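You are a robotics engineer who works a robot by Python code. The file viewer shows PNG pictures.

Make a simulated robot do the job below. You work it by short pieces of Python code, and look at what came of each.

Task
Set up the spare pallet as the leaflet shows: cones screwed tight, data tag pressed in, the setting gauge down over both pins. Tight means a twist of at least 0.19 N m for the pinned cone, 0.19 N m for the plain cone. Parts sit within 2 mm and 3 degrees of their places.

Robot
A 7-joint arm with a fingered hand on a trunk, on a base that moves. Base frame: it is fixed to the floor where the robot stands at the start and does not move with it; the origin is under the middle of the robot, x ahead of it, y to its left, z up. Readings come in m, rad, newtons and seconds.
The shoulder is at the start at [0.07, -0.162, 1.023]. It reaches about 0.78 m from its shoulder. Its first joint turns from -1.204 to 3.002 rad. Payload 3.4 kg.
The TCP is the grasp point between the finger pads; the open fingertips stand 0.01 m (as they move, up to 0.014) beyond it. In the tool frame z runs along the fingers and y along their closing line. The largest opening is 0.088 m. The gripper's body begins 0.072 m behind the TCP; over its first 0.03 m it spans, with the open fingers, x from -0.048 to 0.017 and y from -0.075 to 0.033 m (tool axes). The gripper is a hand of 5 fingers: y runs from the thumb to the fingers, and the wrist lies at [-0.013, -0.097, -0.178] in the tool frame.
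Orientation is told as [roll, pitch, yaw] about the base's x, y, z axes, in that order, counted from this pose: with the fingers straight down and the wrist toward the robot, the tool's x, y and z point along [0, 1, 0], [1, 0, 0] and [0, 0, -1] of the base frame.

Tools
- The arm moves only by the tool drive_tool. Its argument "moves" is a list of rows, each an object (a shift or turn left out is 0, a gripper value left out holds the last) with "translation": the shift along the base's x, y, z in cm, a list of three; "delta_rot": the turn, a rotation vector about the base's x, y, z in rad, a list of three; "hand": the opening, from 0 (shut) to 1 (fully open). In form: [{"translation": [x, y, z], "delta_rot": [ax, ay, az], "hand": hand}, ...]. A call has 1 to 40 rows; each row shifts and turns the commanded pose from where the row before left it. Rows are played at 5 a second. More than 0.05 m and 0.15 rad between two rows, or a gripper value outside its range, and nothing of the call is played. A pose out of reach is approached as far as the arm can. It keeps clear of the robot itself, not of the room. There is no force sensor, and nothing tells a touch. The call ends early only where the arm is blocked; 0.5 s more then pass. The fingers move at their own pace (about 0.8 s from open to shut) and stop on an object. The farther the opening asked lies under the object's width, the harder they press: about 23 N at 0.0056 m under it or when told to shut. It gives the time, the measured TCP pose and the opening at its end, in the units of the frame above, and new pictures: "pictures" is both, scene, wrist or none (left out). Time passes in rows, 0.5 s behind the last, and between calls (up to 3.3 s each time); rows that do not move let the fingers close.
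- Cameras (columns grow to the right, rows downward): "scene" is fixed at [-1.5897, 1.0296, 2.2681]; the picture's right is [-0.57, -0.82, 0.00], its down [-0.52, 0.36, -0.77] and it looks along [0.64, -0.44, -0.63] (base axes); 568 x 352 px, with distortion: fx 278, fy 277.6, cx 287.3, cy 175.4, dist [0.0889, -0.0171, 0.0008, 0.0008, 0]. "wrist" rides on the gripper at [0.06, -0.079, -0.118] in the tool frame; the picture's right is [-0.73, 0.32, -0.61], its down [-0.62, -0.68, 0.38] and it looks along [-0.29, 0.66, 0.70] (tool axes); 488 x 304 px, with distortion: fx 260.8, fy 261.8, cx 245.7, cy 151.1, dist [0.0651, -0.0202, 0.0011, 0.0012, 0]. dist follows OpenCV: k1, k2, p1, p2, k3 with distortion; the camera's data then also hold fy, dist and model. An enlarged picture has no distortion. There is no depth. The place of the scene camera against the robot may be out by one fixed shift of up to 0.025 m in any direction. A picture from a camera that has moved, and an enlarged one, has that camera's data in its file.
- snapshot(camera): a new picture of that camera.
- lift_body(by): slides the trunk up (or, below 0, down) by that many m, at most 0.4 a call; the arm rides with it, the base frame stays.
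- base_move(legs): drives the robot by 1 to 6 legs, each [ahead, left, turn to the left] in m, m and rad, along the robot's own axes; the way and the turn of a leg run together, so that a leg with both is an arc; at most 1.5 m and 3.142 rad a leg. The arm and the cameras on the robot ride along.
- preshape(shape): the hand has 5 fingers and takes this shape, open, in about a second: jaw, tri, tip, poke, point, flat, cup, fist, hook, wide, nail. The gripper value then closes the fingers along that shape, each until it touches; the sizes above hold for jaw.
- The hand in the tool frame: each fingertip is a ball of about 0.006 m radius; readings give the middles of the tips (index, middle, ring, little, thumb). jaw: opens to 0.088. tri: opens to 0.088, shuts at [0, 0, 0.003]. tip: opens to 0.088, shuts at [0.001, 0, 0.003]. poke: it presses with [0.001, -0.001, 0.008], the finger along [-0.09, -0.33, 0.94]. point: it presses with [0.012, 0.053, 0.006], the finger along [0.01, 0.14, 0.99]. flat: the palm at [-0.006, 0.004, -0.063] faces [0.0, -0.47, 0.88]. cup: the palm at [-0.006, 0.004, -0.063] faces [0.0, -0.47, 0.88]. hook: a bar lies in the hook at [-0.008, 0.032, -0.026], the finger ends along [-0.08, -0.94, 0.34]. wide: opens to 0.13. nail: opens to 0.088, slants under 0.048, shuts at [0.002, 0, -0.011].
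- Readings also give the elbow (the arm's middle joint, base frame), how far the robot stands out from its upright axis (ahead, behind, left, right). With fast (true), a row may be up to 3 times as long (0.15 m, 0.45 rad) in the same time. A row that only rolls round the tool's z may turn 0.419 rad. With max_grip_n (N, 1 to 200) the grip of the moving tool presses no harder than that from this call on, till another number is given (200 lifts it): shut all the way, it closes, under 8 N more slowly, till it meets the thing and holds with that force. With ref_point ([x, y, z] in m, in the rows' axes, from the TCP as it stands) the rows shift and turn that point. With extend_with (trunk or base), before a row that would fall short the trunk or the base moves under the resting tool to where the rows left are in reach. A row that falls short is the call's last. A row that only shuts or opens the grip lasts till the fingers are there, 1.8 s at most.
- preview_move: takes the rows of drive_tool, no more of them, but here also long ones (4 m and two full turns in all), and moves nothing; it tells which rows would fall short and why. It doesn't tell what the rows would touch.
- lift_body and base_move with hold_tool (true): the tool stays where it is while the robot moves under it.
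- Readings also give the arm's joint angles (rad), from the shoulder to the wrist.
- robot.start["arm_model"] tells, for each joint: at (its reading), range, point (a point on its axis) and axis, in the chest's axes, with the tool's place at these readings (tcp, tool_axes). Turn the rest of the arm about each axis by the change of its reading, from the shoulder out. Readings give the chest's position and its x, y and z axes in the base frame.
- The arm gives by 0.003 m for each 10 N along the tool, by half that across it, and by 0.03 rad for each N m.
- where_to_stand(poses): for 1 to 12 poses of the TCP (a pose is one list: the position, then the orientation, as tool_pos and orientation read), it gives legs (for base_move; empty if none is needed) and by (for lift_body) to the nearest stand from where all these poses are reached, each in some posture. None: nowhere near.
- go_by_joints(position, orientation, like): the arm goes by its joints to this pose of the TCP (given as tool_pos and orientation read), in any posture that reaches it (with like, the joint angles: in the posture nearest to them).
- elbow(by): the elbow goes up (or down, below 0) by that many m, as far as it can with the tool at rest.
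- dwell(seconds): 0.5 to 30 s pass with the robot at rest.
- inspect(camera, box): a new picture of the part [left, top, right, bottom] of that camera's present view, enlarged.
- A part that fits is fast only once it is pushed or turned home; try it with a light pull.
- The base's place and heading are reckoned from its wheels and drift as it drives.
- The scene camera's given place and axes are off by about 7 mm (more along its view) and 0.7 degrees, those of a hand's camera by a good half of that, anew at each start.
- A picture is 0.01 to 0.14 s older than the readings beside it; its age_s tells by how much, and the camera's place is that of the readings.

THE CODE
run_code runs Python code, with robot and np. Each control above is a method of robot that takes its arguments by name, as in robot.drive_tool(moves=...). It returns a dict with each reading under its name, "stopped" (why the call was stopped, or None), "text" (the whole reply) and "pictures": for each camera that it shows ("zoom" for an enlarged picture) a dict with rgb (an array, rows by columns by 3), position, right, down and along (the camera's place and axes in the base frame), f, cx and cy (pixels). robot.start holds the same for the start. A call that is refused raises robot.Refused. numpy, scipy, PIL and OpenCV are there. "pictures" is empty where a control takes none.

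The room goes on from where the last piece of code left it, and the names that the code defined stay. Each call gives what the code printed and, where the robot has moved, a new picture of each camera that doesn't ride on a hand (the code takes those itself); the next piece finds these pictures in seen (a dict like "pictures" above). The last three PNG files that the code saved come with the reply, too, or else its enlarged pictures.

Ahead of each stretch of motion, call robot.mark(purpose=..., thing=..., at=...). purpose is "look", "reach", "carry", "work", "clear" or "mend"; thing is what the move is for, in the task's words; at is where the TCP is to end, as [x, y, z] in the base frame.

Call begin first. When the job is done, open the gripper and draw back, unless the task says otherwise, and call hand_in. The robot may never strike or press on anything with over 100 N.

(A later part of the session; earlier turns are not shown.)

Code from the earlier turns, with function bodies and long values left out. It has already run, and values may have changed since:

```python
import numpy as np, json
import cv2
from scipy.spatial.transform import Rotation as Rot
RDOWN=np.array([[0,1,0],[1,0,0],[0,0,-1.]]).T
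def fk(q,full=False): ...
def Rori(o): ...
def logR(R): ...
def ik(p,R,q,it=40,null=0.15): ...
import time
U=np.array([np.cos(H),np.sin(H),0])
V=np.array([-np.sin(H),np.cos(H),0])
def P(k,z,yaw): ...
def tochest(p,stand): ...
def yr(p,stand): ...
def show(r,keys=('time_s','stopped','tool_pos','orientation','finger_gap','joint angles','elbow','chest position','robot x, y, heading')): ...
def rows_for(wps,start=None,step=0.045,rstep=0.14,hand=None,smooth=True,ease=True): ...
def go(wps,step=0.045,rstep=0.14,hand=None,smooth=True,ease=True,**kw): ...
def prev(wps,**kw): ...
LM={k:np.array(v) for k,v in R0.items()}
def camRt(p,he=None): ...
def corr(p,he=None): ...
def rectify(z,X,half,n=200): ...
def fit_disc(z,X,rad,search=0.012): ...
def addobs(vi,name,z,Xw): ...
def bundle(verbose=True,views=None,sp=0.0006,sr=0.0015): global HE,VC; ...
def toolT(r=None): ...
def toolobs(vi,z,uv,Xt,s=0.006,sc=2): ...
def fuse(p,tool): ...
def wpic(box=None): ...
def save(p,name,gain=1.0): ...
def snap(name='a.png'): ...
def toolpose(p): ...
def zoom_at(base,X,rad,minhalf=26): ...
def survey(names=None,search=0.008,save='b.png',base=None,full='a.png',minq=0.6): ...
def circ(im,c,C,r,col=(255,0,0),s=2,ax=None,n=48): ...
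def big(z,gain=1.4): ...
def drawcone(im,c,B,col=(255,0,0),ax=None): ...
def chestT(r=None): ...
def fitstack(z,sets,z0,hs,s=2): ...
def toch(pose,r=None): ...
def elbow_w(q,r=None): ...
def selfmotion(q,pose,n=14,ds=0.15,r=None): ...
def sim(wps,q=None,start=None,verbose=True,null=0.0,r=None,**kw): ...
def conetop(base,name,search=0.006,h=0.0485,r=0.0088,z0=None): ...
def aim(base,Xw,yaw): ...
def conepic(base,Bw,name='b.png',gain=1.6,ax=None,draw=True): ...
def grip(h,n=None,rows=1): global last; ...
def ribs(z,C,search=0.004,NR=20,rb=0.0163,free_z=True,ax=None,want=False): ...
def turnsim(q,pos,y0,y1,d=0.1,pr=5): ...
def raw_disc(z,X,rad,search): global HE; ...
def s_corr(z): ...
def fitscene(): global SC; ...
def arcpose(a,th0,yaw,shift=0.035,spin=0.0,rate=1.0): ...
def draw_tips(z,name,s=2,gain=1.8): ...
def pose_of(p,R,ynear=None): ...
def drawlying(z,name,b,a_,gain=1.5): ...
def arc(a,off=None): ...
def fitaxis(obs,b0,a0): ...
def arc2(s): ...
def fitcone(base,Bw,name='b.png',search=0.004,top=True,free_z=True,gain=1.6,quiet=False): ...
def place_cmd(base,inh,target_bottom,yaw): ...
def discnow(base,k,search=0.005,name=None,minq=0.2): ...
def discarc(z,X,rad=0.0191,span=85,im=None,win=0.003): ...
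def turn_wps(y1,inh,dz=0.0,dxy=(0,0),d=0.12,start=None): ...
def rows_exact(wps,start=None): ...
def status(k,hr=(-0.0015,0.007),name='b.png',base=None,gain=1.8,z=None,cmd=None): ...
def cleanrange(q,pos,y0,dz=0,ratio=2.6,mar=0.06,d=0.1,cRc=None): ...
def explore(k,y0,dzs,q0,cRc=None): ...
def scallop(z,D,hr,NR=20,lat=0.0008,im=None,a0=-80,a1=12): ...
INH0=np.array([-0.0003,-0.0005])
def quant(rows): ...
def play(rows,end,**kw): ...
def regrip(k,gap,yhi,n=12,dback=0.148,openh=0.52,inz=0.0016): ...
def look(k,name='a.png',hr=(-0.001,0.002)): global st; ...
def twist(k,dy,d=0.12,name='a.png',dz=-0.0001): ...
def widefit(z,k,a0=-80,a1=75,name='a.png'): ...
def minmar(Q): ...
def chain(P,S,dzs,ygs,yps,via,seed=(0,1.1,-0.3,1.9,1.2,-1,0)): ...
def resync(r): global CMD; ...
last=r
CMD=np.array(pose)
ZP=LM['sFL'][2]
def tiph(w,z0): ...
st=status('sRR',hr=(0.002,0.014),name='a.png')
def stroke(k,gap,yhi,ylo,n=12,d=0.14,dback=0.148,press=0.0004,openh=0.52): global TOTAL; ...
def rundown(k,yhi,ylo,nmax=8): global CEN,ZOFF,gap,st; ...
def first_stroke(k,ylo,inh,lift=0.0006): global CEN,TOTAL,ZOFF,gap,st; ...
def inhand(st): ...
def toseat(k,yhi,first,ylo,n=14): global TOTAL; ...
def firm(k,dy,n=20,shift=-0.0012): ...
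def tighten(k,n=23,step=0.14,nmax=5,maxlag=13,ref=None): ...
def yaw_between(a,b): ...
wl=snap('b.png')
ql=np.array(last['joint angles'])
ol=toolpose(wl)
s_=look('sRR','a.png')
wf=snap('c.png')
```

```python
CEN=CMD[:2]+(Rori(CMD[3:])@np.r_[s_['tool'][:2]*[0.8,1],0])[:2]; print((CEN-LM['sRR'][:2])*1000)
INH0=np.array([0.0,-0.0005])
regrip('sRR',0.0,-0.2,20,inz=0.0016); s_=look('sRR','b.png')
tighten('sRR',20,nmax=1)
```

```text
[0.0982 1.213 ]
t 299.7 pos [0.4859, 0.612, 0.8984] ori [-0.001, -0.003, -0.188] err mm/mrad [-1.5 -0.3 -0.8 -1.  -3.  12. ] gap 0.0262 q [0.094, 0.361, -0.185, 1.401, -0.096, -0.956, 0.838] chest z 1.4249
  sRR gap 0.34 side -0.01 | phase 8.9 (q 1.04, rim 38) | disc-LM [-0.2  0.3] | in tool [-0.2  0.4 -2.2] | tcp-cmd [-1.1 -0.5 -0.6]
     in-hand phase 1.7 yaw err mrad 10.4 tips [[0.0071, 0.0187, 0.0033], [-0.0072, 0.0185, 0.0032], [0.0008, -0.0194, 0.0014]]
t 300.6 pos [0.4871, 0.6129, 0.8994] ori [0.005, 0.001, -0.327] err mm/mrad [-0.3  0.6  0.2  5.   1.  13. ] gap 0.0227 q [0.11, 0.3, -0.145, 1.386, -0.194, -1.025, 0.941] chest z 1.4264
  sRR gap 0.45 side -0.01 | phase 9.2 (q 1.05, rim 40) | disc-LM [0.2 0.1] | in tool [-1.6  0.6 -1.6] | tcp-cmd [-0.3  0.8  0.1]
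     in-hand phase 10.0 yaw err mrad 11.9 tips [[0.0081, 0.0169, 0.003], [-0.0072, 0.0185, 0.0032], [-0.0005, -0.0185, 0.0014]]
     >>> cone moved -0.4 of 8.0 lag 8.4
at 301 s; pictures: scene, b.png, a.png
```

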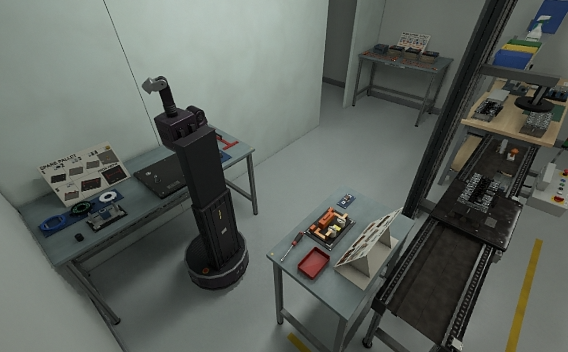

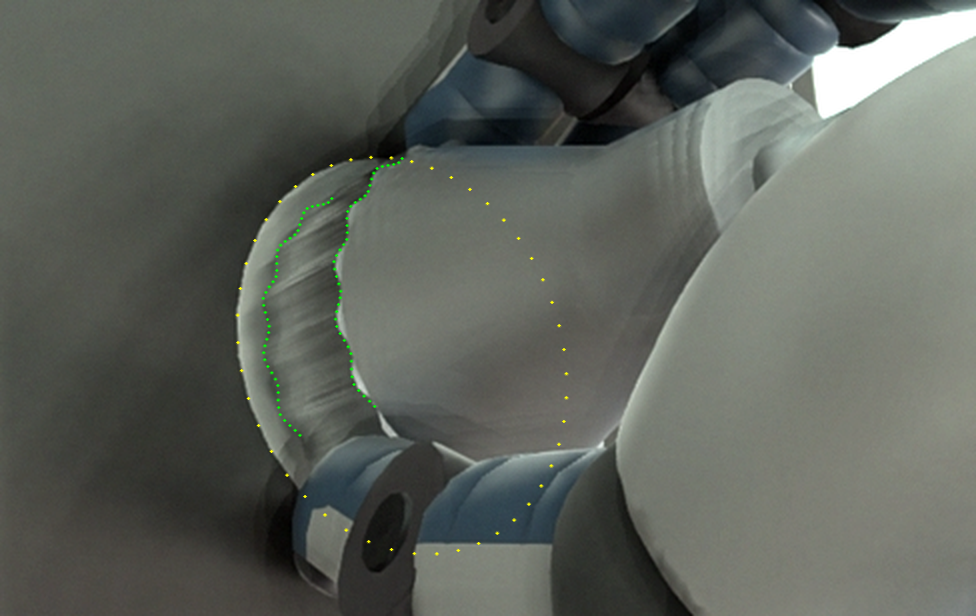

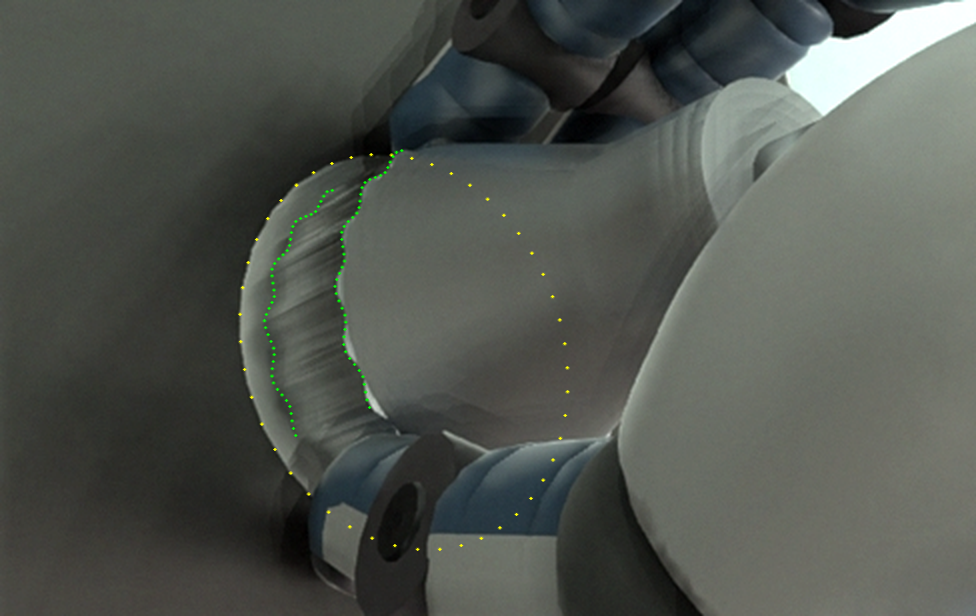

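```python
tighten('sRR',20,nmax=1)
```

```text
t 301.5 pos [0.4874, 0.6133, 0.8992] ori [0.004, 0.002, -0.461] err mm/mrad [ 0.   1.1 -0.   4.   2.  19. ] gap 0.0225 q [0.131, 0.243, -0.11, 1.363, -0.291, -1.089, 1.042] chest z 1.4258
  sRR gap 0.41 side 0.03 | phase 8.6 (q 1.04, rim 42) | disc-LM [ 0.5 -0.1] | in tool [-2.   0.6 -1.6] | tcp-cmd [0.3 1.  0. ]
     in-hand phase 17.1 yaw err mrad 16.8 tips [[0.0081, 0.0157, 0.0028], [-0.006, 0.0189, 0.003], [-0.0031, -0.0184, 0.0015]]
     >>> cone moved 0.7 of 8.0 lag 7.3
at 302 s; pictures: scene, a.png
```

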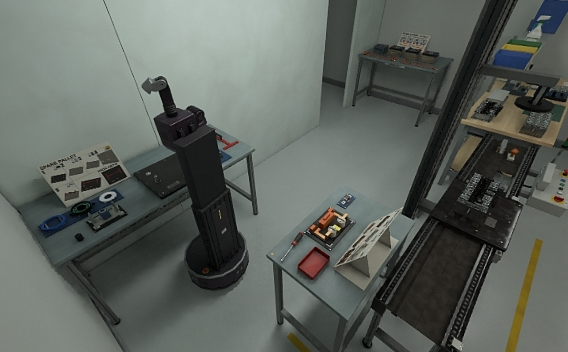

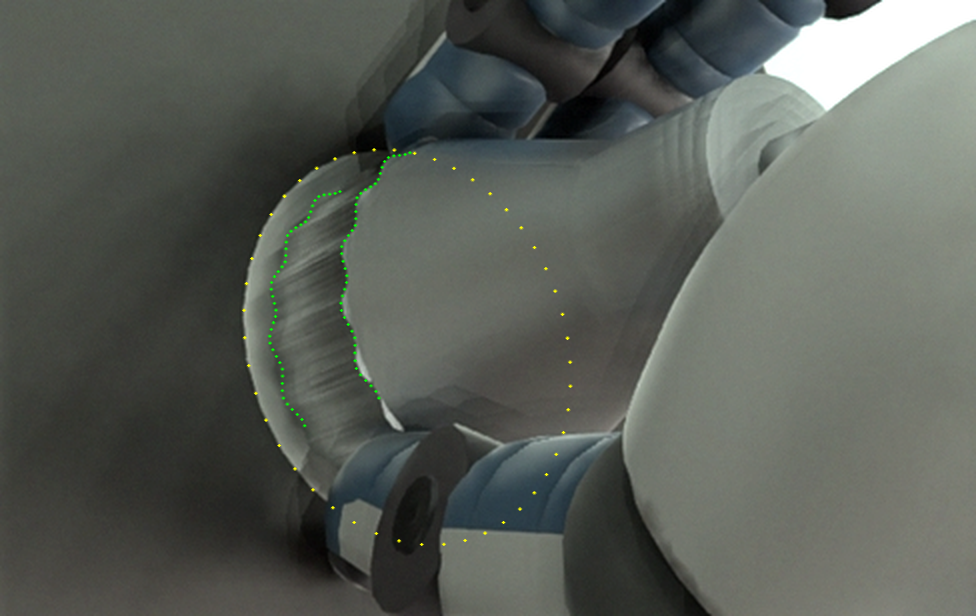

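```python
def drag(k,shift,dy,free,n=None):
    global CEN
    ph0=st['ph']; sx=Rori(CMD[3:])@np.array([shift,0,0]); wp=turn_wps(CMD[5]-dy,INH0,dxy=sx[:2],d=max(dy/2,1e-3)+1e-6)
    kw={} if n is None else {'max_grip_n':n}
    r=play(rows_exact(wp),wp[-1],**kw); s_=look(k,'a.png')
    nominal=(Rori(CMD[3:]).T@np.r_[free-CMD[:2],0])[0]      # where the cone would lie in the hand with no load
    give=(nominal-s_['tool'][0])*1000; moved=(np.degrees(ph0-s_['ph'])+4)%18-4
    print('     >>> cone moved %.1f deg, arm gives %.1f mm -> about %.0f N, %.2f N m'%(moved,give,give/0.15,give/0.15*0.0168)); return moved,give
FREE=CEN.copy()
drag('sRR',-0.0018,0.05,FREE)
```

```text
t 302.3 pos [0.4873, 0.6133, 0.8984] ori [0.004, 0.002, -0.505] err mm/mrad [ 0.8  2.7 -0.8  4.   2.  25. ] gap 0.0222 q [0.141, 0.227, -0.099, 1.351, -0.314, -1.11, 1.07] chest z 1.425
  sRR gap 0.44 side 0.01 | phase 8.8 (q 1.04, rim 39) | disc-LM [ 0.1 -0.4] | in tool [-2.2  0.3 -2. ] | tcp-cmd [ 1.2  2.3 -0.3]
     in-hand phase 1.8 yaw err mrad 24.0 tips [[0.0081, 0.0157, 0.0028], [-0.007, 0.0177, 0.0027], [-0.0013, -0.0194, 0.0024]]
     >>> cone moved -0.2 deg, arm gives 4.0 mm -> about 27 N, 0.45 N m
at 302 s; pictures: scene, a.png
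```

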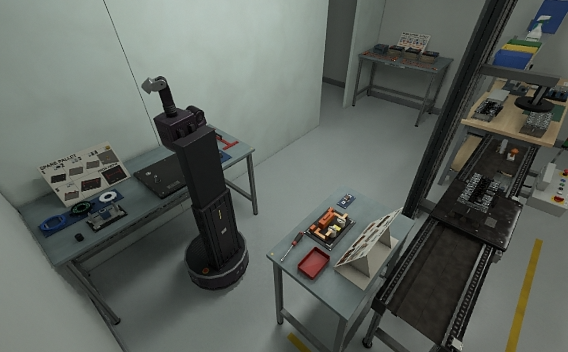

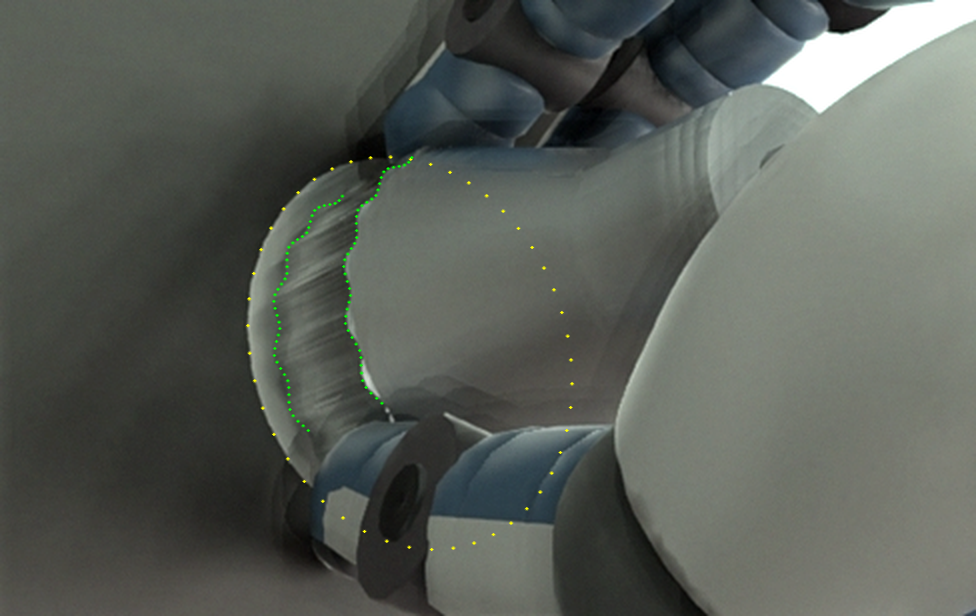

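```python
t=time.time()
print('FR'); chain(LM['plB'],LM['sFR'],(0,),(0.3,0.9),(1.6,2.2,2.8),(0.365,0.51))
print('FR plA'); chain(LM['plA'],LM['sFR'],(0,),(0.3,0.9),(1.6,2.2,2.8),(0.33,0.49))
explore('sRL',1.0,(-0.2,-0.15,-0.1,-0.05),[1.0,0.3,-1.5,1.3,0.8,-0.9,0.3])
c,Rc=chestT()
for dx,dy in((0,0.12),(0.05,0.15)):
    print('base shifted',dx,dy); explore('sRL',1.0,(-0.05,0),[1.0,0.3,-1.5,1.3,0.8,-0.9,0.3],(c+U*dx+V*dy,Rc))
print(time.time()-t)
```

```text
FR
(3.0, 0, 0.9, 1.6, [-0.7, 2.3], [-0.88, 1.2, 0.32, 1.75, 1.77, -0.53, -0.91], (0.27, 0.15), (0.5, 0.16), 1.13)
(2.8, 0, 0.9, 2.2, [-0.6, 2.2], [-0.88, 1.2, 0.32, 1.75, 1.77, -0.53, -0.91], (0.27, 0.15), (0.08, 0.17), 1.13)
(2.7, 0, 0.9, 1.6, [-0.5, 2.2], [-0.75, 1.04, 0.37, 1.75, 1.6, -0.73, -0.87], (0.4, 0.13), (0.42, 0.16), 1.13)
(2.7, 0, 0.3, 1.6, [-0.5, 2.2], [-0.66, 0.71, 0.48, 1.97, 0.84, -0.87, -0.02], (0.49, 0.12), (0.42, 0.16), 1.13)
(2.4, 0, 0.9, 1.6, [-0.4, 2.0], [-0.62, 0.87, 0.45, 1.75, 1.46, -0.95, -0.89], (0.47, 0.13), (0.31, 0.16), 1.13)
(2.4, 0, 0.3, 1.6, [-0.4, 2.0], [-0.54, 0.53, 0.58, 1.97, 0.83, -1.04, -0.21], (0.37, 0.12), (0.27, 0.16), 1.13)
(2.0, 0, 0.9, 1.6, [-0.2, 1.8], [-0.49, 0.7, 0.55, 1.75, 1.32, -1.16, -0.93], (0.25, 0.13), (0.16, 0.16), 1.13)
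(1.9, 0, 0.3, 1.6, [-0.2, 1.7], [-0.41, 0.37, 0.69, 1.97, 0.79, -1.21, -0.39], (0.2, 0.12), (0.09, 0.16), 1.13)
FR plA
(2.7, 0, 0.9, 1.6, [-0.5, 2.2], [-1.02, 0.89, 0.62, 1.77, 1.74, -0.78, -1.14], (0.13, 0.13), (0.36, 0.2), 1.13)
(2.4, 0, 0.9, 1.6, [-0.4, 2.0], [-0.86, 0.75, 0.68, 1.77, 1.58, -0.99, -1.11], (0.29, 0.13), (0.28, 0.16), 1.13)
(2.2, 0, 0.3, 1.6, [-0.3, 1.9], [-0.77, 0.46, 0.76, 1.99, 1.04, -0.97, -0.42], (0.38, 0.12), (0.23, 0.16), 1.13)
(2.0, 0, 0.9, 1.6, [-0.2, 1.8], [-0.7, 0.61, 0.77, 1.77, 1.44, -1.21, -1.12], (0.2, 0.13), (0.12, 0.16), 1.13)
(1.8, 0, 0.3, 1.6, [-0.1, 1.7], [-0.61, 0.32, 0.87, 1.99, 0.99, -1.17, -0.56], (0.24, 0.12), (0.06, 0.16), 1.13)
sRL dz -0.2 [(2.0, [0.5, 2.5], 1.15, [1.32, 0.39, -1.74, 1.68, 0.78, -0.89, 0.95]), (1.9, [0.6, 2.5], 1.12, [1.21, 0.4, -1.58, 1.68, 0.75, -0.97, 0.83])]
sRL dz -0.15 [(2.0, [0.5, 2.5], 1.14, [1.09, 0.37, -1.58, 1.58, 0.66, -0.89, 0.8]), (2.0, [0.5, 2.5], 1.11, [0.98, 0.37, -1.42, 1.58, 0.63, -0.97, 0.68])]
sRL dz -0.1 [(2.2, [0.0, 2.2], 1.05, [0.44, 0.04, -0.61, 1.44, 0.3, -1.12, -0.03]), (2.1, [0.2, 2.3], 1.06, [0.51, 0.13, -0.77, 1.44, 0.37, -1.08, 0.11])]
sRL dz -0.05 [(2.6, [-0.6, 2.0], 1.28, [1.35, 0.06, -2.45, 1.25, 0.34, -0.39, 1.79]), (2.2, [-0.2, 2.0], 1.12, [0.55, 0.15, -0.92, 1.25, 0.41, -0.87, 0.18])]
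base shifted 0 0.12
sRL dz -0.05 [(2.8, [-0.5, 2.3], 1.29, [1.37, 0.4, -2.44, 1.45, 0.01, -0.35, 1.88]), (2.6, [-0.3, 2.3], 1.29, [1.33, 0.44, -2.35, 1.45, 0.13, -0.35, 1.68])]
sRL dz 0 [(2.9, [-1.0, 1.9], 1.3, [1.23, 0.32, -2.44, 1.24, -0.22, -0.28, 2.1]), (2.7, [-0.8, 1.9], 1.3, [1.19, 0.36, -2.36, 1.24, -0.1, -0.27, 1.91])]
base shifted 0.05 0.15
sRL dz -0.05 [(3.3, [-0.1, 3.2], 1.29, [1.32, 0.57, -2.38, 1.68, -0.06, -0.48, 1.78]), (3.3, [-0.2, 3.1], 1.3, [1.38, 0.51, -2.49, 1.68, -0.15, -0.49, 1.96])]
sRL dz 0 [(3.2, [-0.7, 2.5], 1.16, [0.28, 0.51, -0.8, 1.48, 0.57, -0.7, -0.01]), (3.2, [-0.7, 2.5], 1.15, [0.2, 0.43, -0.64, 1.48, 0.57, -0.76, -0.16])]
11.688860416412354
at 302 s; pictures: none, as the robot has not moved
```

```python
PL=LM['plB']; FR=LM['sFR']
for yg in(0.2,0.5,0.8):
    w1_=[CMD+[0,0,0.045,0,0,0],CMD+[-0.005,-0.012,0.085,0,0,0.1],[PL[0]+0.01,PL[1]+0.015,0.985,0,0,yg-0.05],[PL[0],PL[1],0.965,0,0,yg],[PL[0],PL[1],0.88,0,0,yg]]
    Q1=sim(w1_,step=0.025)
    for yp in(1.9,2.2):
        Q2=sim([[PL[0],PL[1],0.925,0,0,yg],[0.365,0.51,0.935,0,0,(yg+yp)/2],[FR[0],FR[1],0.923,0,0,yp],[FR[0],FR[1],0.903,0,0,yp]],Q1[-1],w1_[-1],step=0.025,verbose=False)
        print(yg,yp,minmar(Q2),np.round(Q2[-1],2),np.array(cleanrange(Q2[-1],[FR[0],FR[1],0.903],yp)[0]))
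```

```text
rows 18 end [-0.46  0.75 -0.02  1.48  0.6  -0.39  0.25] margin [0.49 0.62 2.33 0.59 2.26 0.05 1.91] maxstep [0.11 0.07 0.06 0.11 0.11 0.11 0.08] min|J6| 0.39 err 0.0 elbow [0.0745 0.368  1.2095]
0.2 1.9 (0.02, 0.88) [ 1.19  0.89 -2.49  1.32  0.09  0.53  0.58] [1.1 1.9]
0.2 2.2 (0.02, 0.68) [ 1.2   0.82 -2.5   1.23 -0.13  0.68  0.59] [-0.6  2.2]
rows 18 end [-0.3   1.06 -0.51  1.38  1.3  -0.09 -0.27] margin [0.42 0.62 2.05 0.63 1.57 0.04 1.91] maxstep [0.12 0.11 0.16 0.11 0.16 0.15 0.12] min|J6| 0.09 err 0.0 elbow [0.1398 0.3369 1.2616]
0.5 1.9 (0.37, 0.55) [ 0.15  0.89 -0.64  1.32  1.68 -1.04 -1.73] [-1.   2.4]
0.5 2.2 (0.17, 0.58) [ 0.26  0.84 -0.7   1.23  1.63 -1.24 -1.95] [-0.9  2.4]
rows 21 end [-0.33  0.89 -0.17  1.25  1.82 -0.51 -1.26] margin [0.5  0.62 2.39 0.66 1.05 0.05 1.74] maxstep [0.08 0.13 0.08 0.11 0.35 0.16 0.33] min|J6| 0.23 err 0.0 elbow [0.1191 0.3557 1.229 ]
0.8 1.9 (0.31, 0.11) [ 0.1   0.84 -0.52  1.32  1.61 -1.1  -1.72] [-0.7  2.3]
0.8 2.2 (0.11, 0.11) [ 0.22  0.8  -0.6   1.23  1.56 -1.29 -1.95] [-0.7  2.3]
at 302 s; pictures: none, as the robot has not moved
```

```python
yg=0.8; pose=[float(PL[0]),float(PL[1]),0.985,0,0,yg]
q,e=ik(*toch(pose),np.array([-0.75,1.0,0.37,1.7,1.5,-0.75,-0.8]),30,null=0)
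cands=[]
for qs in selfmotion(q,pose,3,0.15):
    Q1=sim([[PL[0],PL[1],0.88,0,0,yg]],qs,pose,step=0.015,verbose=False); yp=2.15
    Q2=sim([[PL[0],PL[1],0.925,0,0,yg],[0.365,0.51,0.935,0,0,(yg+yp)/2],[FR[0],FR[1],0.923,0,0,yp],[FR[0],FR[1],0.903,0,0,yp]],Q1[-1],[PL[0],PL[1],0.88,0,0,yg],step=0.025,verbose=False)
    print(np.round(qs,2),minmar(Q1),np.abs(Q1[:,5]).min().round(2),minmar(Q2),np.array(cleanrange(Q2[-1],[FR[0],FR[1],0.903],yp)[0])); cands.append((abs(np.abs(Q1[:,5]).min()-0.55),qs))
qg=min(cands,key=lambda x:x[0])[1]; print(qg)
robot.mark(purpose='clear',thing='pinned cone',at=[float(LM['sRR'][0]),float(LM['sRR'][1]),0.99])
r=play([{'hand':0.58}],CMD); s_=look('sRR','a.png')
up=[CMD+[0.001,0.001,0.045,0,0,0],CMD+[-0.004,-0.008,0.09,0,0,0.12]]; Q=sim(up,step=0.022)
c,Rc=chestT()
for s in np.linspace(0,1,5):
    q=Q[-1]+(qg-Q[-1])*s; p,R=fk(q); print(round(s,2),c+Rc@p,Rot.from_matrix(Rc@R@RDOWN.T).as_euler('xyz').round(2))
```

```text
[-0.74  1.17  0.11  1.68  1.7  -0.42 -0.82] (0.41, 0.07) 0.42 (0.12, 0.1) [-0.7  2.2]
[-0.71  1.1   0.16  1.68  1.62 -0.5  -0.8 ] (0.44, 0.07) 0.5 (0.1, 0.1) [-0.6  2.1]
[-0.68  1.03  0.22  1.68  1.55 -0.59 -0.8 ] (0.47, 0.07) 0.59 (0.08, 0.1) [-0.6  2.1]
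[-0.65  0.95  0.27  1.68  1.49 -0.68 -0.81] (0.5, 0.07) 0.66 (0.05, 0.1) [-0.5  2.1]
[-0.61  0.87  0.33  1.68  1.43 -0.77 -0.83] (0.54, 0.07) 0.73 (0.02, 0.1) [-0.5  2.1]
[-0.57  0.8   0.38  1.68  1.37 -0.87 -0.85] (0.55, 0.07) 0.78 (0.02, 0.1) [-0.5  2.1]
[-0.53  0.73  0.43  1.68  1.32 -0.96 -0.87] (0.46, 0.07) 0.85 (0.02, 0.11) [-0.5  2.1]
[-0.685   1.0277  0.2165  1.6802  1.5496 -0.5909 -0.8018]
t 303.6 pos [0.4869, 0.611, 0.8993] ori [0.002, 0.004, -0.517] err mm/mrad [ 0.4  0.4  0.1  2.   4.  13. ] gap 0.0502 q [0.14, 0.227, -0.094, 1.351, -0.319, -1.115, 1.077] chest z 1.4254
  sRR gap 0.43 side 0.05 | phase 9.4 (q 0.97, rim 60) | disc-LM [0.5 0.5] | in tool [ 1.7 -0.4 -1.9] | tcp-cmd [ 0.3 -0.6 -0.2]
     in-hand phase 3.1 yaw err mrad 10.9 tips [[0.0067, 0.0314, 0.0026], [-0.0071, 0.0308, 0.0029], [-0.0006, -0.032, 0.0016]]
rows 5 end [ 0.09  0.32 -0.06  1.74 -0.16 -1.37  0.87] margin [1.24 0.62 2.47 0.78 2.53 0.04 1.91] maxstep [0.02 0.04 0.01 0.1  0.07 0.08 0.08] min|J6| 1.12 err 0.0 elbow [0.152  0.5202 1.135 ]
0.0 [0.4825 0.6026 0.9892] [ 0.    0.   -0.41]
0.25 [0.4296 0.5554 0.9438] [-0.03  0.17  0.  ]
0.5 [0.3879 0.5116 0.9352] [0.04 0.2  0.36]
0.75 [0.3683 0.4747 0.9532] [0.06 0.12 0.62]
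1.0 [0.3737 0.4458 0.9851] [ 0.  -0.   0.8]
at 304 s; pictures: scene, a.png
```

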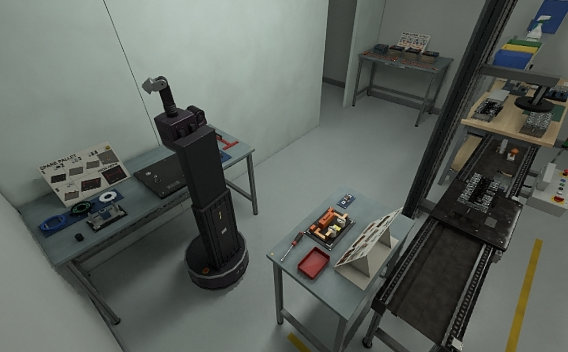

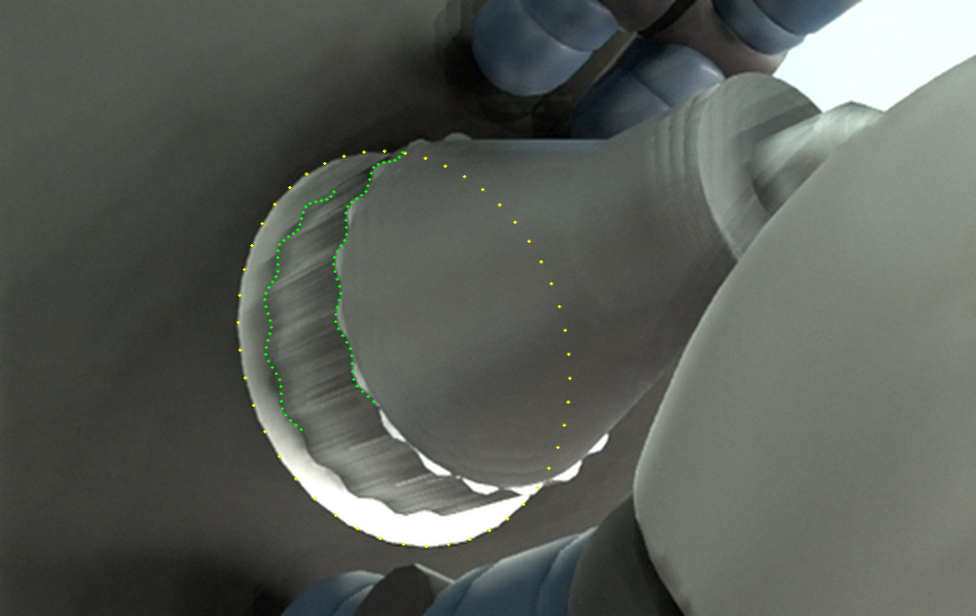

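```python
FL=LM['sFL']; y0=1.3
CMD[5]+=0.008
wp=[CMD+[0.001,0.001,0.045,0,0,0],CMD+[-0.012,0.012,0.085,0,0,0.2],[0.35,0.78,0.99,0,0,0.6],[FL[0]+0.004,FL[1]-0.008,0.985,0,0,y0-0.05],[FL[0],FL[1],0.965,0,0,y0]]
Q=sim(wp,step=0.035); Q2=sim([[FL[0],FL[1],0.899,0,0,y0],[FL[0],FL[1],0.899,0,0,0.5]],Q[-1],wp[-1],smooth=False,step=0.015)
print(robot.preview_move(moves=rows_for(wp,step=0.035))['text'])
```

```text
rows 17 end [ 0.24  0.25 -0.88  1.74  0.37 -1.06 -0.04] margin [1.11 0.63 1.69 0.5  2.49 0.07 1.92] maxstep [0.05 0.05 0.08 0.16 0.09 0.11 0.12] min|J6| 1.06 err 0.0 elbow [0.1721 0.573  1.1335]
rows 11 end [-0.07 -0.14 -0.58  1.5  -0.48 -0.94  0.57] margin [1.08 0.26 1.67 0.77 2.38 0.35 2.44] maxstep [0.07 0.07 0.07 0.06 0.16 0.05 0.13] min|J6| 0.83 err 0.0 elbow [0.0487 0.646  1.1204]
every row is in reach
fingertips at the last pose, as now bent (base frame): [[0.276, 0.948, 0.962], [0.29, 0.944, 0.962], [0.294, 0.906, 1.014], [0.303, 0.902, 1.02], [0.267, 0.885, 0.963]]
at 304 s; pictures: scene
```

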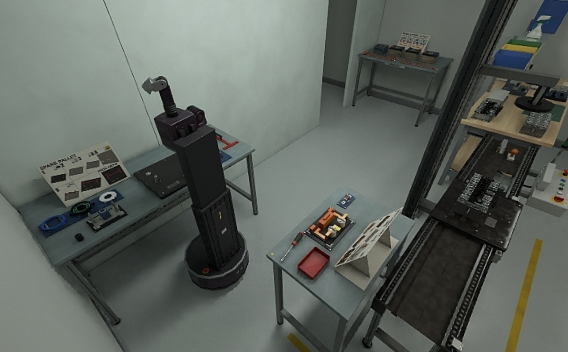

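```python
robot.mark(purpose='reach',thing='pinned cone',at=[float(FL[0]),float(FL[1]),0.899])
y0=1.75
wp=[CMD+[0.001,0.001,0.045,0,0,0],CMD+[-0.012,0.012,0.085,0,0,0.2],[0.35,0.78,0.99,0,0,0.8],[FL[0]+0.004,FL[1]-0.008,0.985,0,0,y0-0.05],[FL[0],FL[1],0.968,0,0,y0]]
Q=sim(wp,step=0.035); r=go(wp,step=0.035)
w=survey(['scrFL','scrRL','sRL'],save=None); o=fitcone(w,FL,'b.png',search=0.003)
Q=sim([[FL[0],FL[1],0.899,0,0,y0],[FL[0],FL[1],0.899,0,0,1.0]],smooth=False,step=0.015)
tg=aim(w,np.r_[o['kn'][:2],ZP]-Rori([0,0,y0])@np.array([0.0,-0.0005,0.0104]),y0)
r=go([tg],step=0.014); s_=look('sFL','c.png'); print(tiph(s_['z'],ZP))
```

```text
rows 20 end [ 0.42  0.3  -0.98  1.63  0.82 -1.05 -0.52] margin [1.12 0.63 1.59 0.51 2.04 0.07 1.92] maxstep [0.06 0.05 0.07 0.16 0.1  0.11 0.12] min|J6| 1.05 err 0.0 elbow [0.2217 0.5746 1.1563]
t 307.9 pos [0.2752, 0.916, 0.9704] ori [0.002, -0.001, 1.751] err mm/mrad [ 0.2 -0.6  2.4  2.  -1.   1. ] gap 0.0497 q [0.419, 0.304, -0.976, 1.641, 0.815, -1.058, -0.517] chest z 1.4254
15 scrFL d mm [0.02 0.06] r 5.16 q 1.0
15 scrRL d mm [0.86 1.03] r 5.18 q 0.9
  knurl [0.2755 0.917  0.9005] phase 7.4 ribs 11 in tool [-1.71  1.74 69.59]  free dz 0.47 | top-knurl [ 0.02 -0.06] r 8.88 q 0.90
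rows 11 end [ 0.06  0.06 -0.71  1.52  0.04 -0.88  0.08] margin [1.21 0.46 1.56 0.89 1.99 0.36 2.3 ] maxstep [0.07 0.05 0.06 0.07 0.16 0.04 0.17] min|J6| 0.84 err 0.0 elbow [0.1046 0.6029 1.1175]
t 310.3 pos [0.2761, 0.9188, 0.8973] ori [0.0, -0.003, 1.749] err mm/mrad [-0.1 -0.3  0.7  0.  -3.  -1. ] gap 0.0497 q [0.394, 0.23, -1.009, 1.335, 0.876, -0.85, -0.716] chest z 1.4247
  sFL gap 0.42 side 0.09 | phase 6.8 (q 0.94, rim 55) | disc-LM [-0.  -0.3] | in tool [ 1.3 -1.4 -3.6] | tcp-cmd [-0.2 -1.2  0.8]
     in-hand phase 14.6 yaw err mrad -1.8 tips [[0.0067, 0.0314, 0.0026], [-0.0071, 0.0308, 0.0029], [-0.0002, -0.0321, 0.002]]
[6.6 6.3 7. ]
at 310 s; pictures: scene, a.png, b.png, c.png
```

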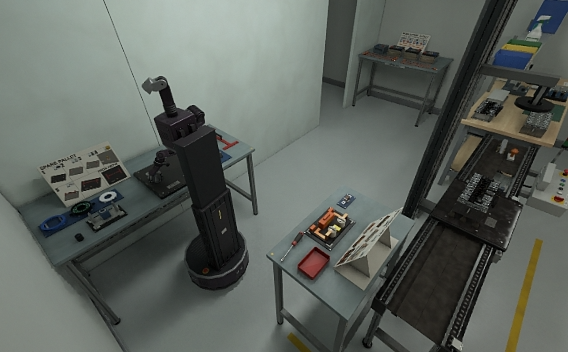

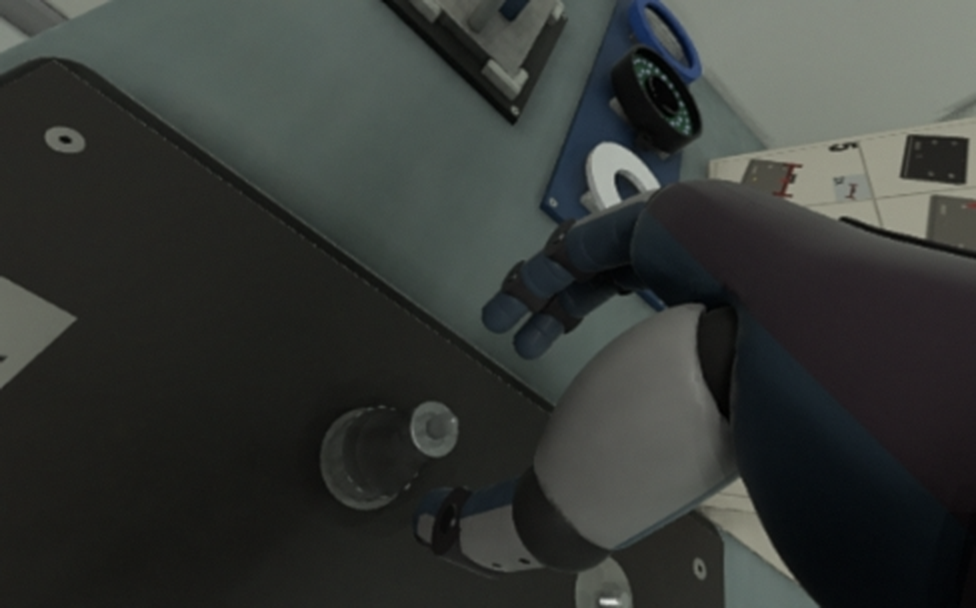

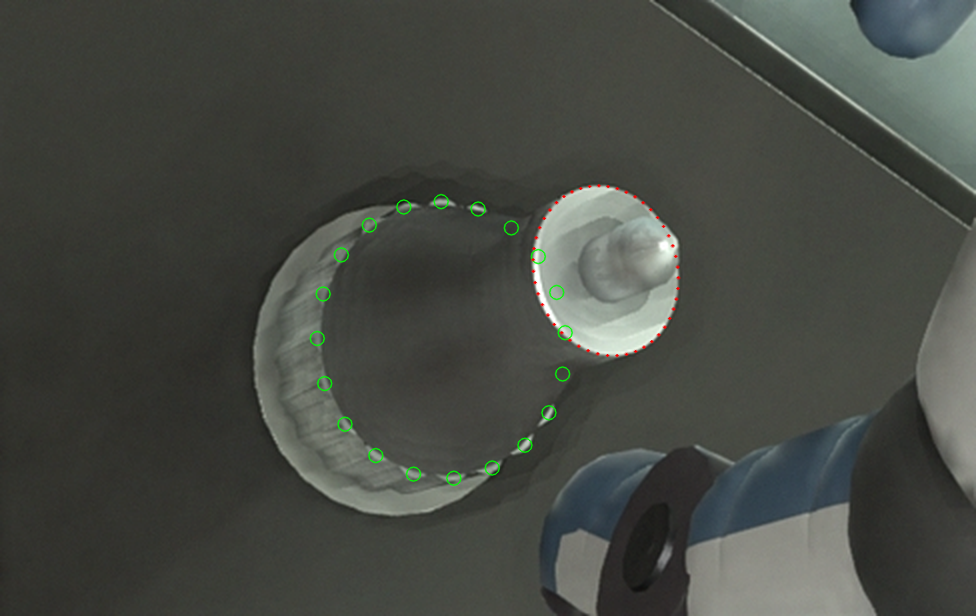

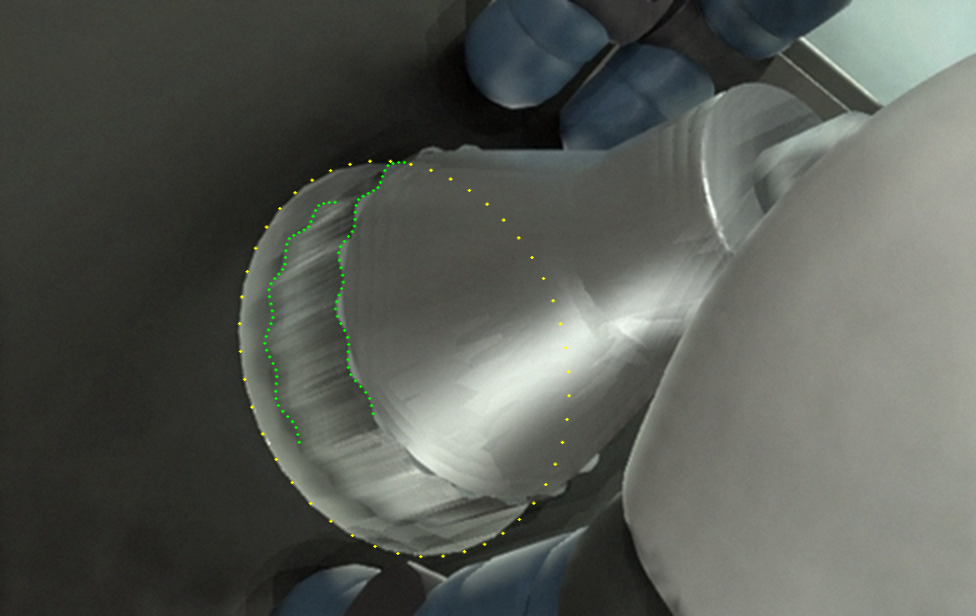

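```python
robot.mark(purpose='work',thing='pinned cone',at=[float(FL[0]),float(FL[1]),0.899])
tg=CMD.copy(); tg[:3]+=s_['z']['Rt']@np.array([0.001,-0.0008,-0.001])
r=play(rows_for([tg],hand=0.5)+[{'hand':0.0}],tg,max_grip_n=20); s_=look('sFL','b.png')
FREE=CMD[:2]+(Rori(CMD[3:])@np.r_[s_['tool'][:2],0])[:2]
def wind(k,dy,shift,free,n=None):
    ph0=st['ph']; sx=Rori(CMD[3:])@np.array([shift,0,0]); wp=turn_wps(CMD[5]-dy,INH0,dxy=sx[:2],d=0.07)
    kw={} if n is None else {'max_grip_n':n}
    r=play(rows_exact(wp),wp[-1],**kw); s_=look(k,'a.png')
    give=((Rori(CMD[3:]).T@np.r_[free-CMD[:2],0])[0]-s_['tool'][0])*1000; moved=(np.degrees(ph0-s_['ph'])+2.5)%18-2.5
    print('     >>> cone moved %.1f of %.1f deg, arm gives %.1f mm'%(moved,np.degrees(dy),give)); return moved,give
wind('sFL',0.24,-0.0006,FREE)
```

```text
t 311.5 pos [0.2746, 0.9155, 0.8971] ori [0.001, 0.003, 1.748] err mm/mrad [-0.8 -2.7 -0.5  1.   3.  -2. ] gap 0.0252 q [0.393, 0.236, -1.009, 1.342, 0.871, -0.853, -0.71] chest z 1.4249
  sFL gap 0.60 side 0.01 | phase 6.5 (q 0.90, rim 40) | disc-LM [-0.9 -0. ] | in tool [ 0.7  1.4 -3.3] | tcp-cmd [-0.2 -2.8  0.2]
     in-hand phase 14.3 yaw err mrad -2.4 tips [[0.0075, 0.0189, 0.0029], [-0.0077, 0.0175, 0.0023], [0.0, -0.0172, 0.0024]]
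t 313.0 pos [0.2745, 0.9165, 0.8979] ori [0.001, 0.0, 1.516] err mm/mrad [-1.6 -1.8  0.3  1.   0.   6. ] gap 0.0235 q [0.293, 0.222, -0.93, 1.421, 0.625, -0.831, -0.426] chest z 1.4251
  sFL gap 0.53 side -0.01 | phase 6.5 (q 0.96, rim 45) | disc-LM [-0.6  0.3] | in tool [ 0.2  1.3 -3.7] | tcp-cmd [-1.5 -2.7 -0.2]
     in-hand phase 9.7 yaw err mrad 5.0 tips [[0.0086, 0.0179, 0.003], [-0.0069, 0.0193, 0.0023], [-0.0045, -0.0182, 0.0017]]
     >>> cone moved -0.1 of 13.8 deg, arm gives 1.5 mm
at 313 s; pictures: scene, b.png, a.png
```

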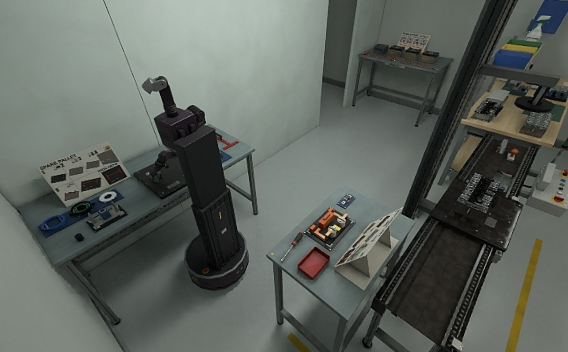

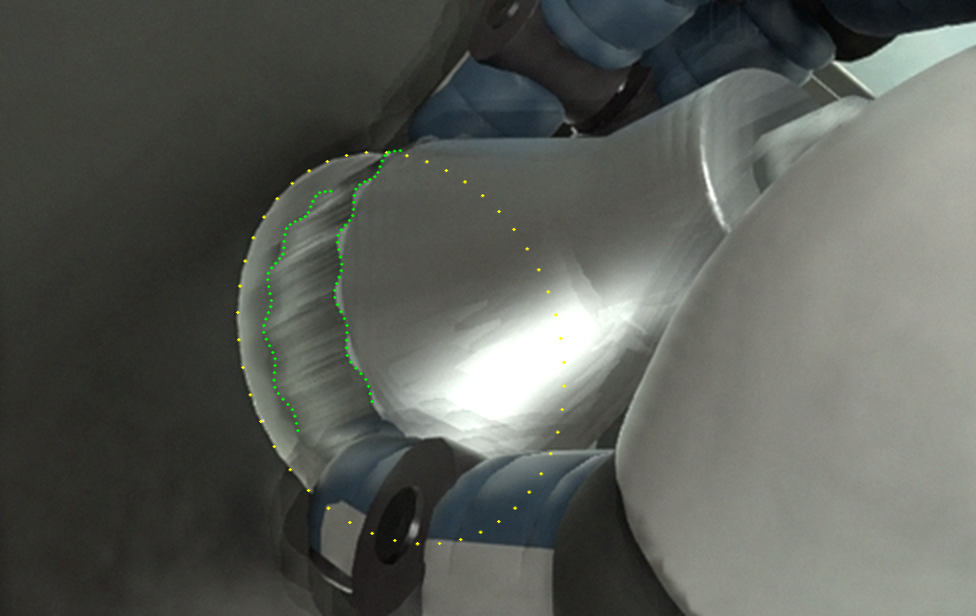

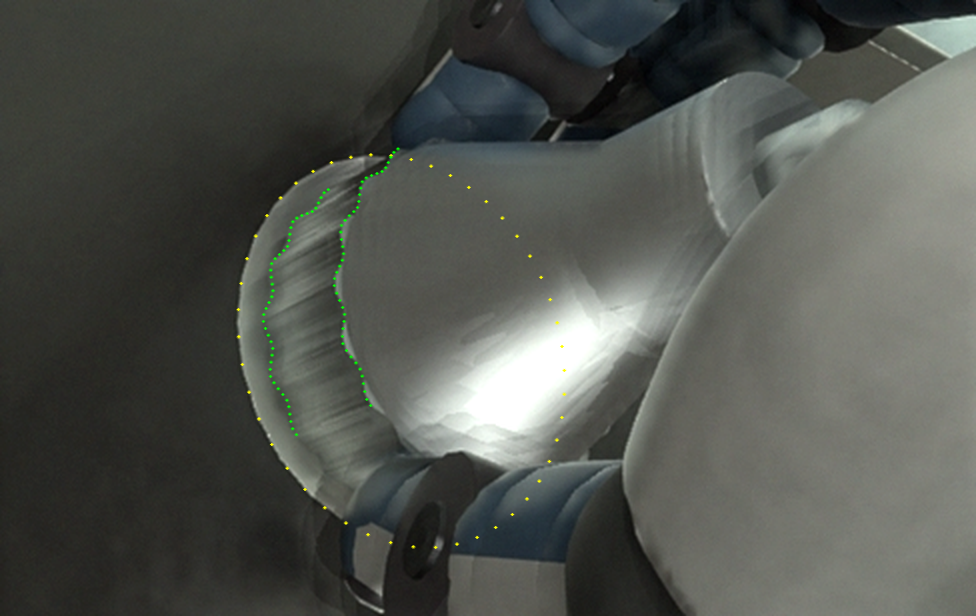

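```python
wind('sFL',0.03,-0.0022,FREE); ol=toolpose(st['z'])
r=play([{'hand':0.58}],CMD); s_=look('sFL','b.png'); print('spring-back',(toolpose(s_['z'])-ol)*1000)
```

```text
t 313.7 pos [0.2754, 0.9155, 0.8962] ori [0.003, 0.002, 1.494] err mm/mrad [-2.9 -2.6 -1.4  3.   2.  14. ] gap 0.0235 q [0.286, 0.218, -0.922, 1.422, 0.606, -0.831, -0.403] chest z 1.4246
  sFL gap 0.50 side -0.05 | phase 6.8 (q 0.91, rim 43) | disc-LM [-0.4 -0.5] | in tool [ 1.   1.1 -3.7] | tcp-cmd [-2.7 -3.2 -0.4]
     in-hand phase 11.3 yaw err mrad 12.0 tips [[0.0086, 0.0179, 0.003], [-0.0069, 0.0193, 0.0023], [-0.0026, -0.0185, 0.0027]]
     >>> cone moved -0.3 of 1.7 deg, arm gives 3.0 mm
t 315.3 pos [0.2775, 0.9173, 0.8973] ori [0.003, -0.002, 1.485] err mm/mrad [-0.8 -0.8 -0.3  3.  -2.   5. ] gap 0.0497 q [0.284, 0.213, -0.916, 1.422, 0.593, -0.829, -0.393] chest z 1.4241
  sFL gap 0.52 side 0.06 | phase 6.7 (q 0.89, rim 60) | disc-LM [-0.3 -0.8] | in tool [ 2.8 -1.  -2.8] | tcp-cmd [-0.8 -1.6  0.6]
     in-hand phase 11.8 yaw err mrad 2.7 tips [[0.0081, 0.0319, 0.003], [-0.0071, 0.0308, 0.0027], [-0.0003, -0.033, 0.0016]]
spring-back [ 1.9937  1.6056  0.9533 -1.1243 -3.1021 -9.2717]
at 315 s; pictures: scene, a.png, b.png
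```

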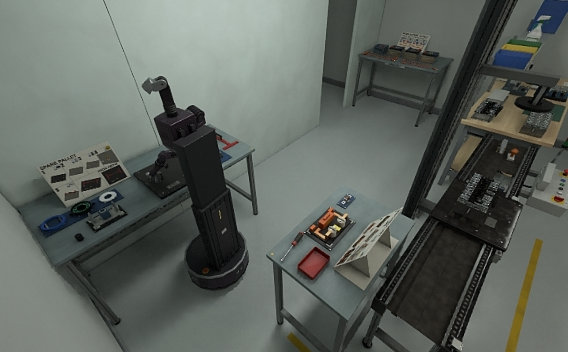

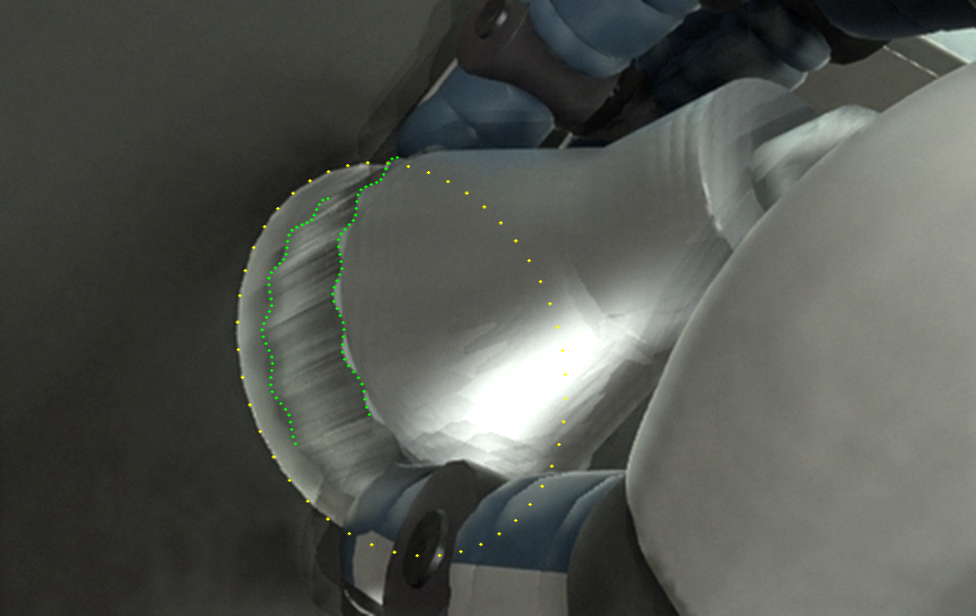

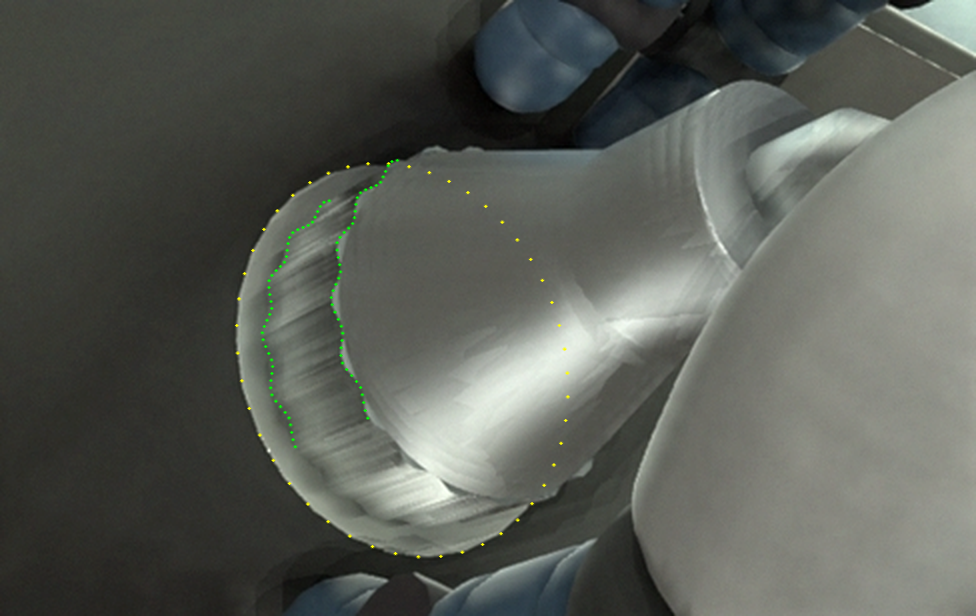

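```python
robot.mark(purpose='clear',thing='pinned cone',at=[float(FL[0]),float(FL[1]),0.99])
up=[CMD+[-0.002,0,0.045,0,0,0],CMD+[0.004,-0.012,0.095,0,0,-0.05]]; Q=sim(up,step=0.025)
yg=0.8; pose=[float(PL[0]),float(PL[1]),0.99,0,0,yg]; qg,e=ik(*toch(pose),qg,20,null=0)
def jpath(q1,q2,n=9):
    c,Rc=chestT()
    for s in np.linspace(0,1,n):
        q=q1+(q2-q1)*s; p,R=fk(q); print(round(s,2),c+Rc@p,Rot.from_matrix(Rc@R@RDOWN.T).as_euler('xyz').round(2),elbow_w(q).round(2))
jpath(Q[-1],qg)
r=go(up,step=0.025)
```

```text
rows 5 end [ 0.29  0.29 -0.84  1.82  0.53 -1.15 -0.18] margin [1.43 0.62 1.65 0.69 2.28 0.26 2.62] maxstep [0.01 0.02 0.02 0.1  0.02 0.08 0.06] min|J6| 0.83 err 0.0 elbow [0.1905 0.5638 1.14  ]
0.0 [0.2823 0.9061 0.9926] [0.   0.   1.43] [0.19 0.56 1.14]
0.12 [0.287  0.8521 0.9621] [0.11 0.01 1.35] [0.17 0.52 1.14]
0.25 [0.2916 0.7933 0.9388] [0.18 0.02 1.25] [0.15 0.48 1.14]
0.38 [0.2974 0.7311 0.9238] [0.22 0.04 1.16] [0.13 0.45 1.16]
0.5 [0.3053 0.6669 0.918 ] [0.22 0.05 1.06] [0.11 0.41 1.18]
0.62 [0.3163 0.6033 0.9222] [0.2  0.05 0.97] [0.1  0.38 1.2 ]
0.75 [0.3314 0.5431 0.9362] [0.15 0.05 0.9 ] [0.09 0.35 1.23]
0.88 [0.3513 0.4896 0.9593] [0.08 0.03 0.84] [0.09 0.33 1.26]
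1.0 [0.3763 0.4458 0.99  ] [-0.  -0.   0.8] [0.09 0.31 1.29]
t 316.8 pos [0.2823, 0.9044, 0.9925] ori [0.001, -0.006, 1.43] err mm/mrad [ 0.  -1.7 -0.1  1.  -6.   0. ] gap 0.0496 q [0.29, 0.298, -0.846, 1.824, 0.534, -1.14, -0.182] chest z 1.4241
at 317 s; pictures: scene
```

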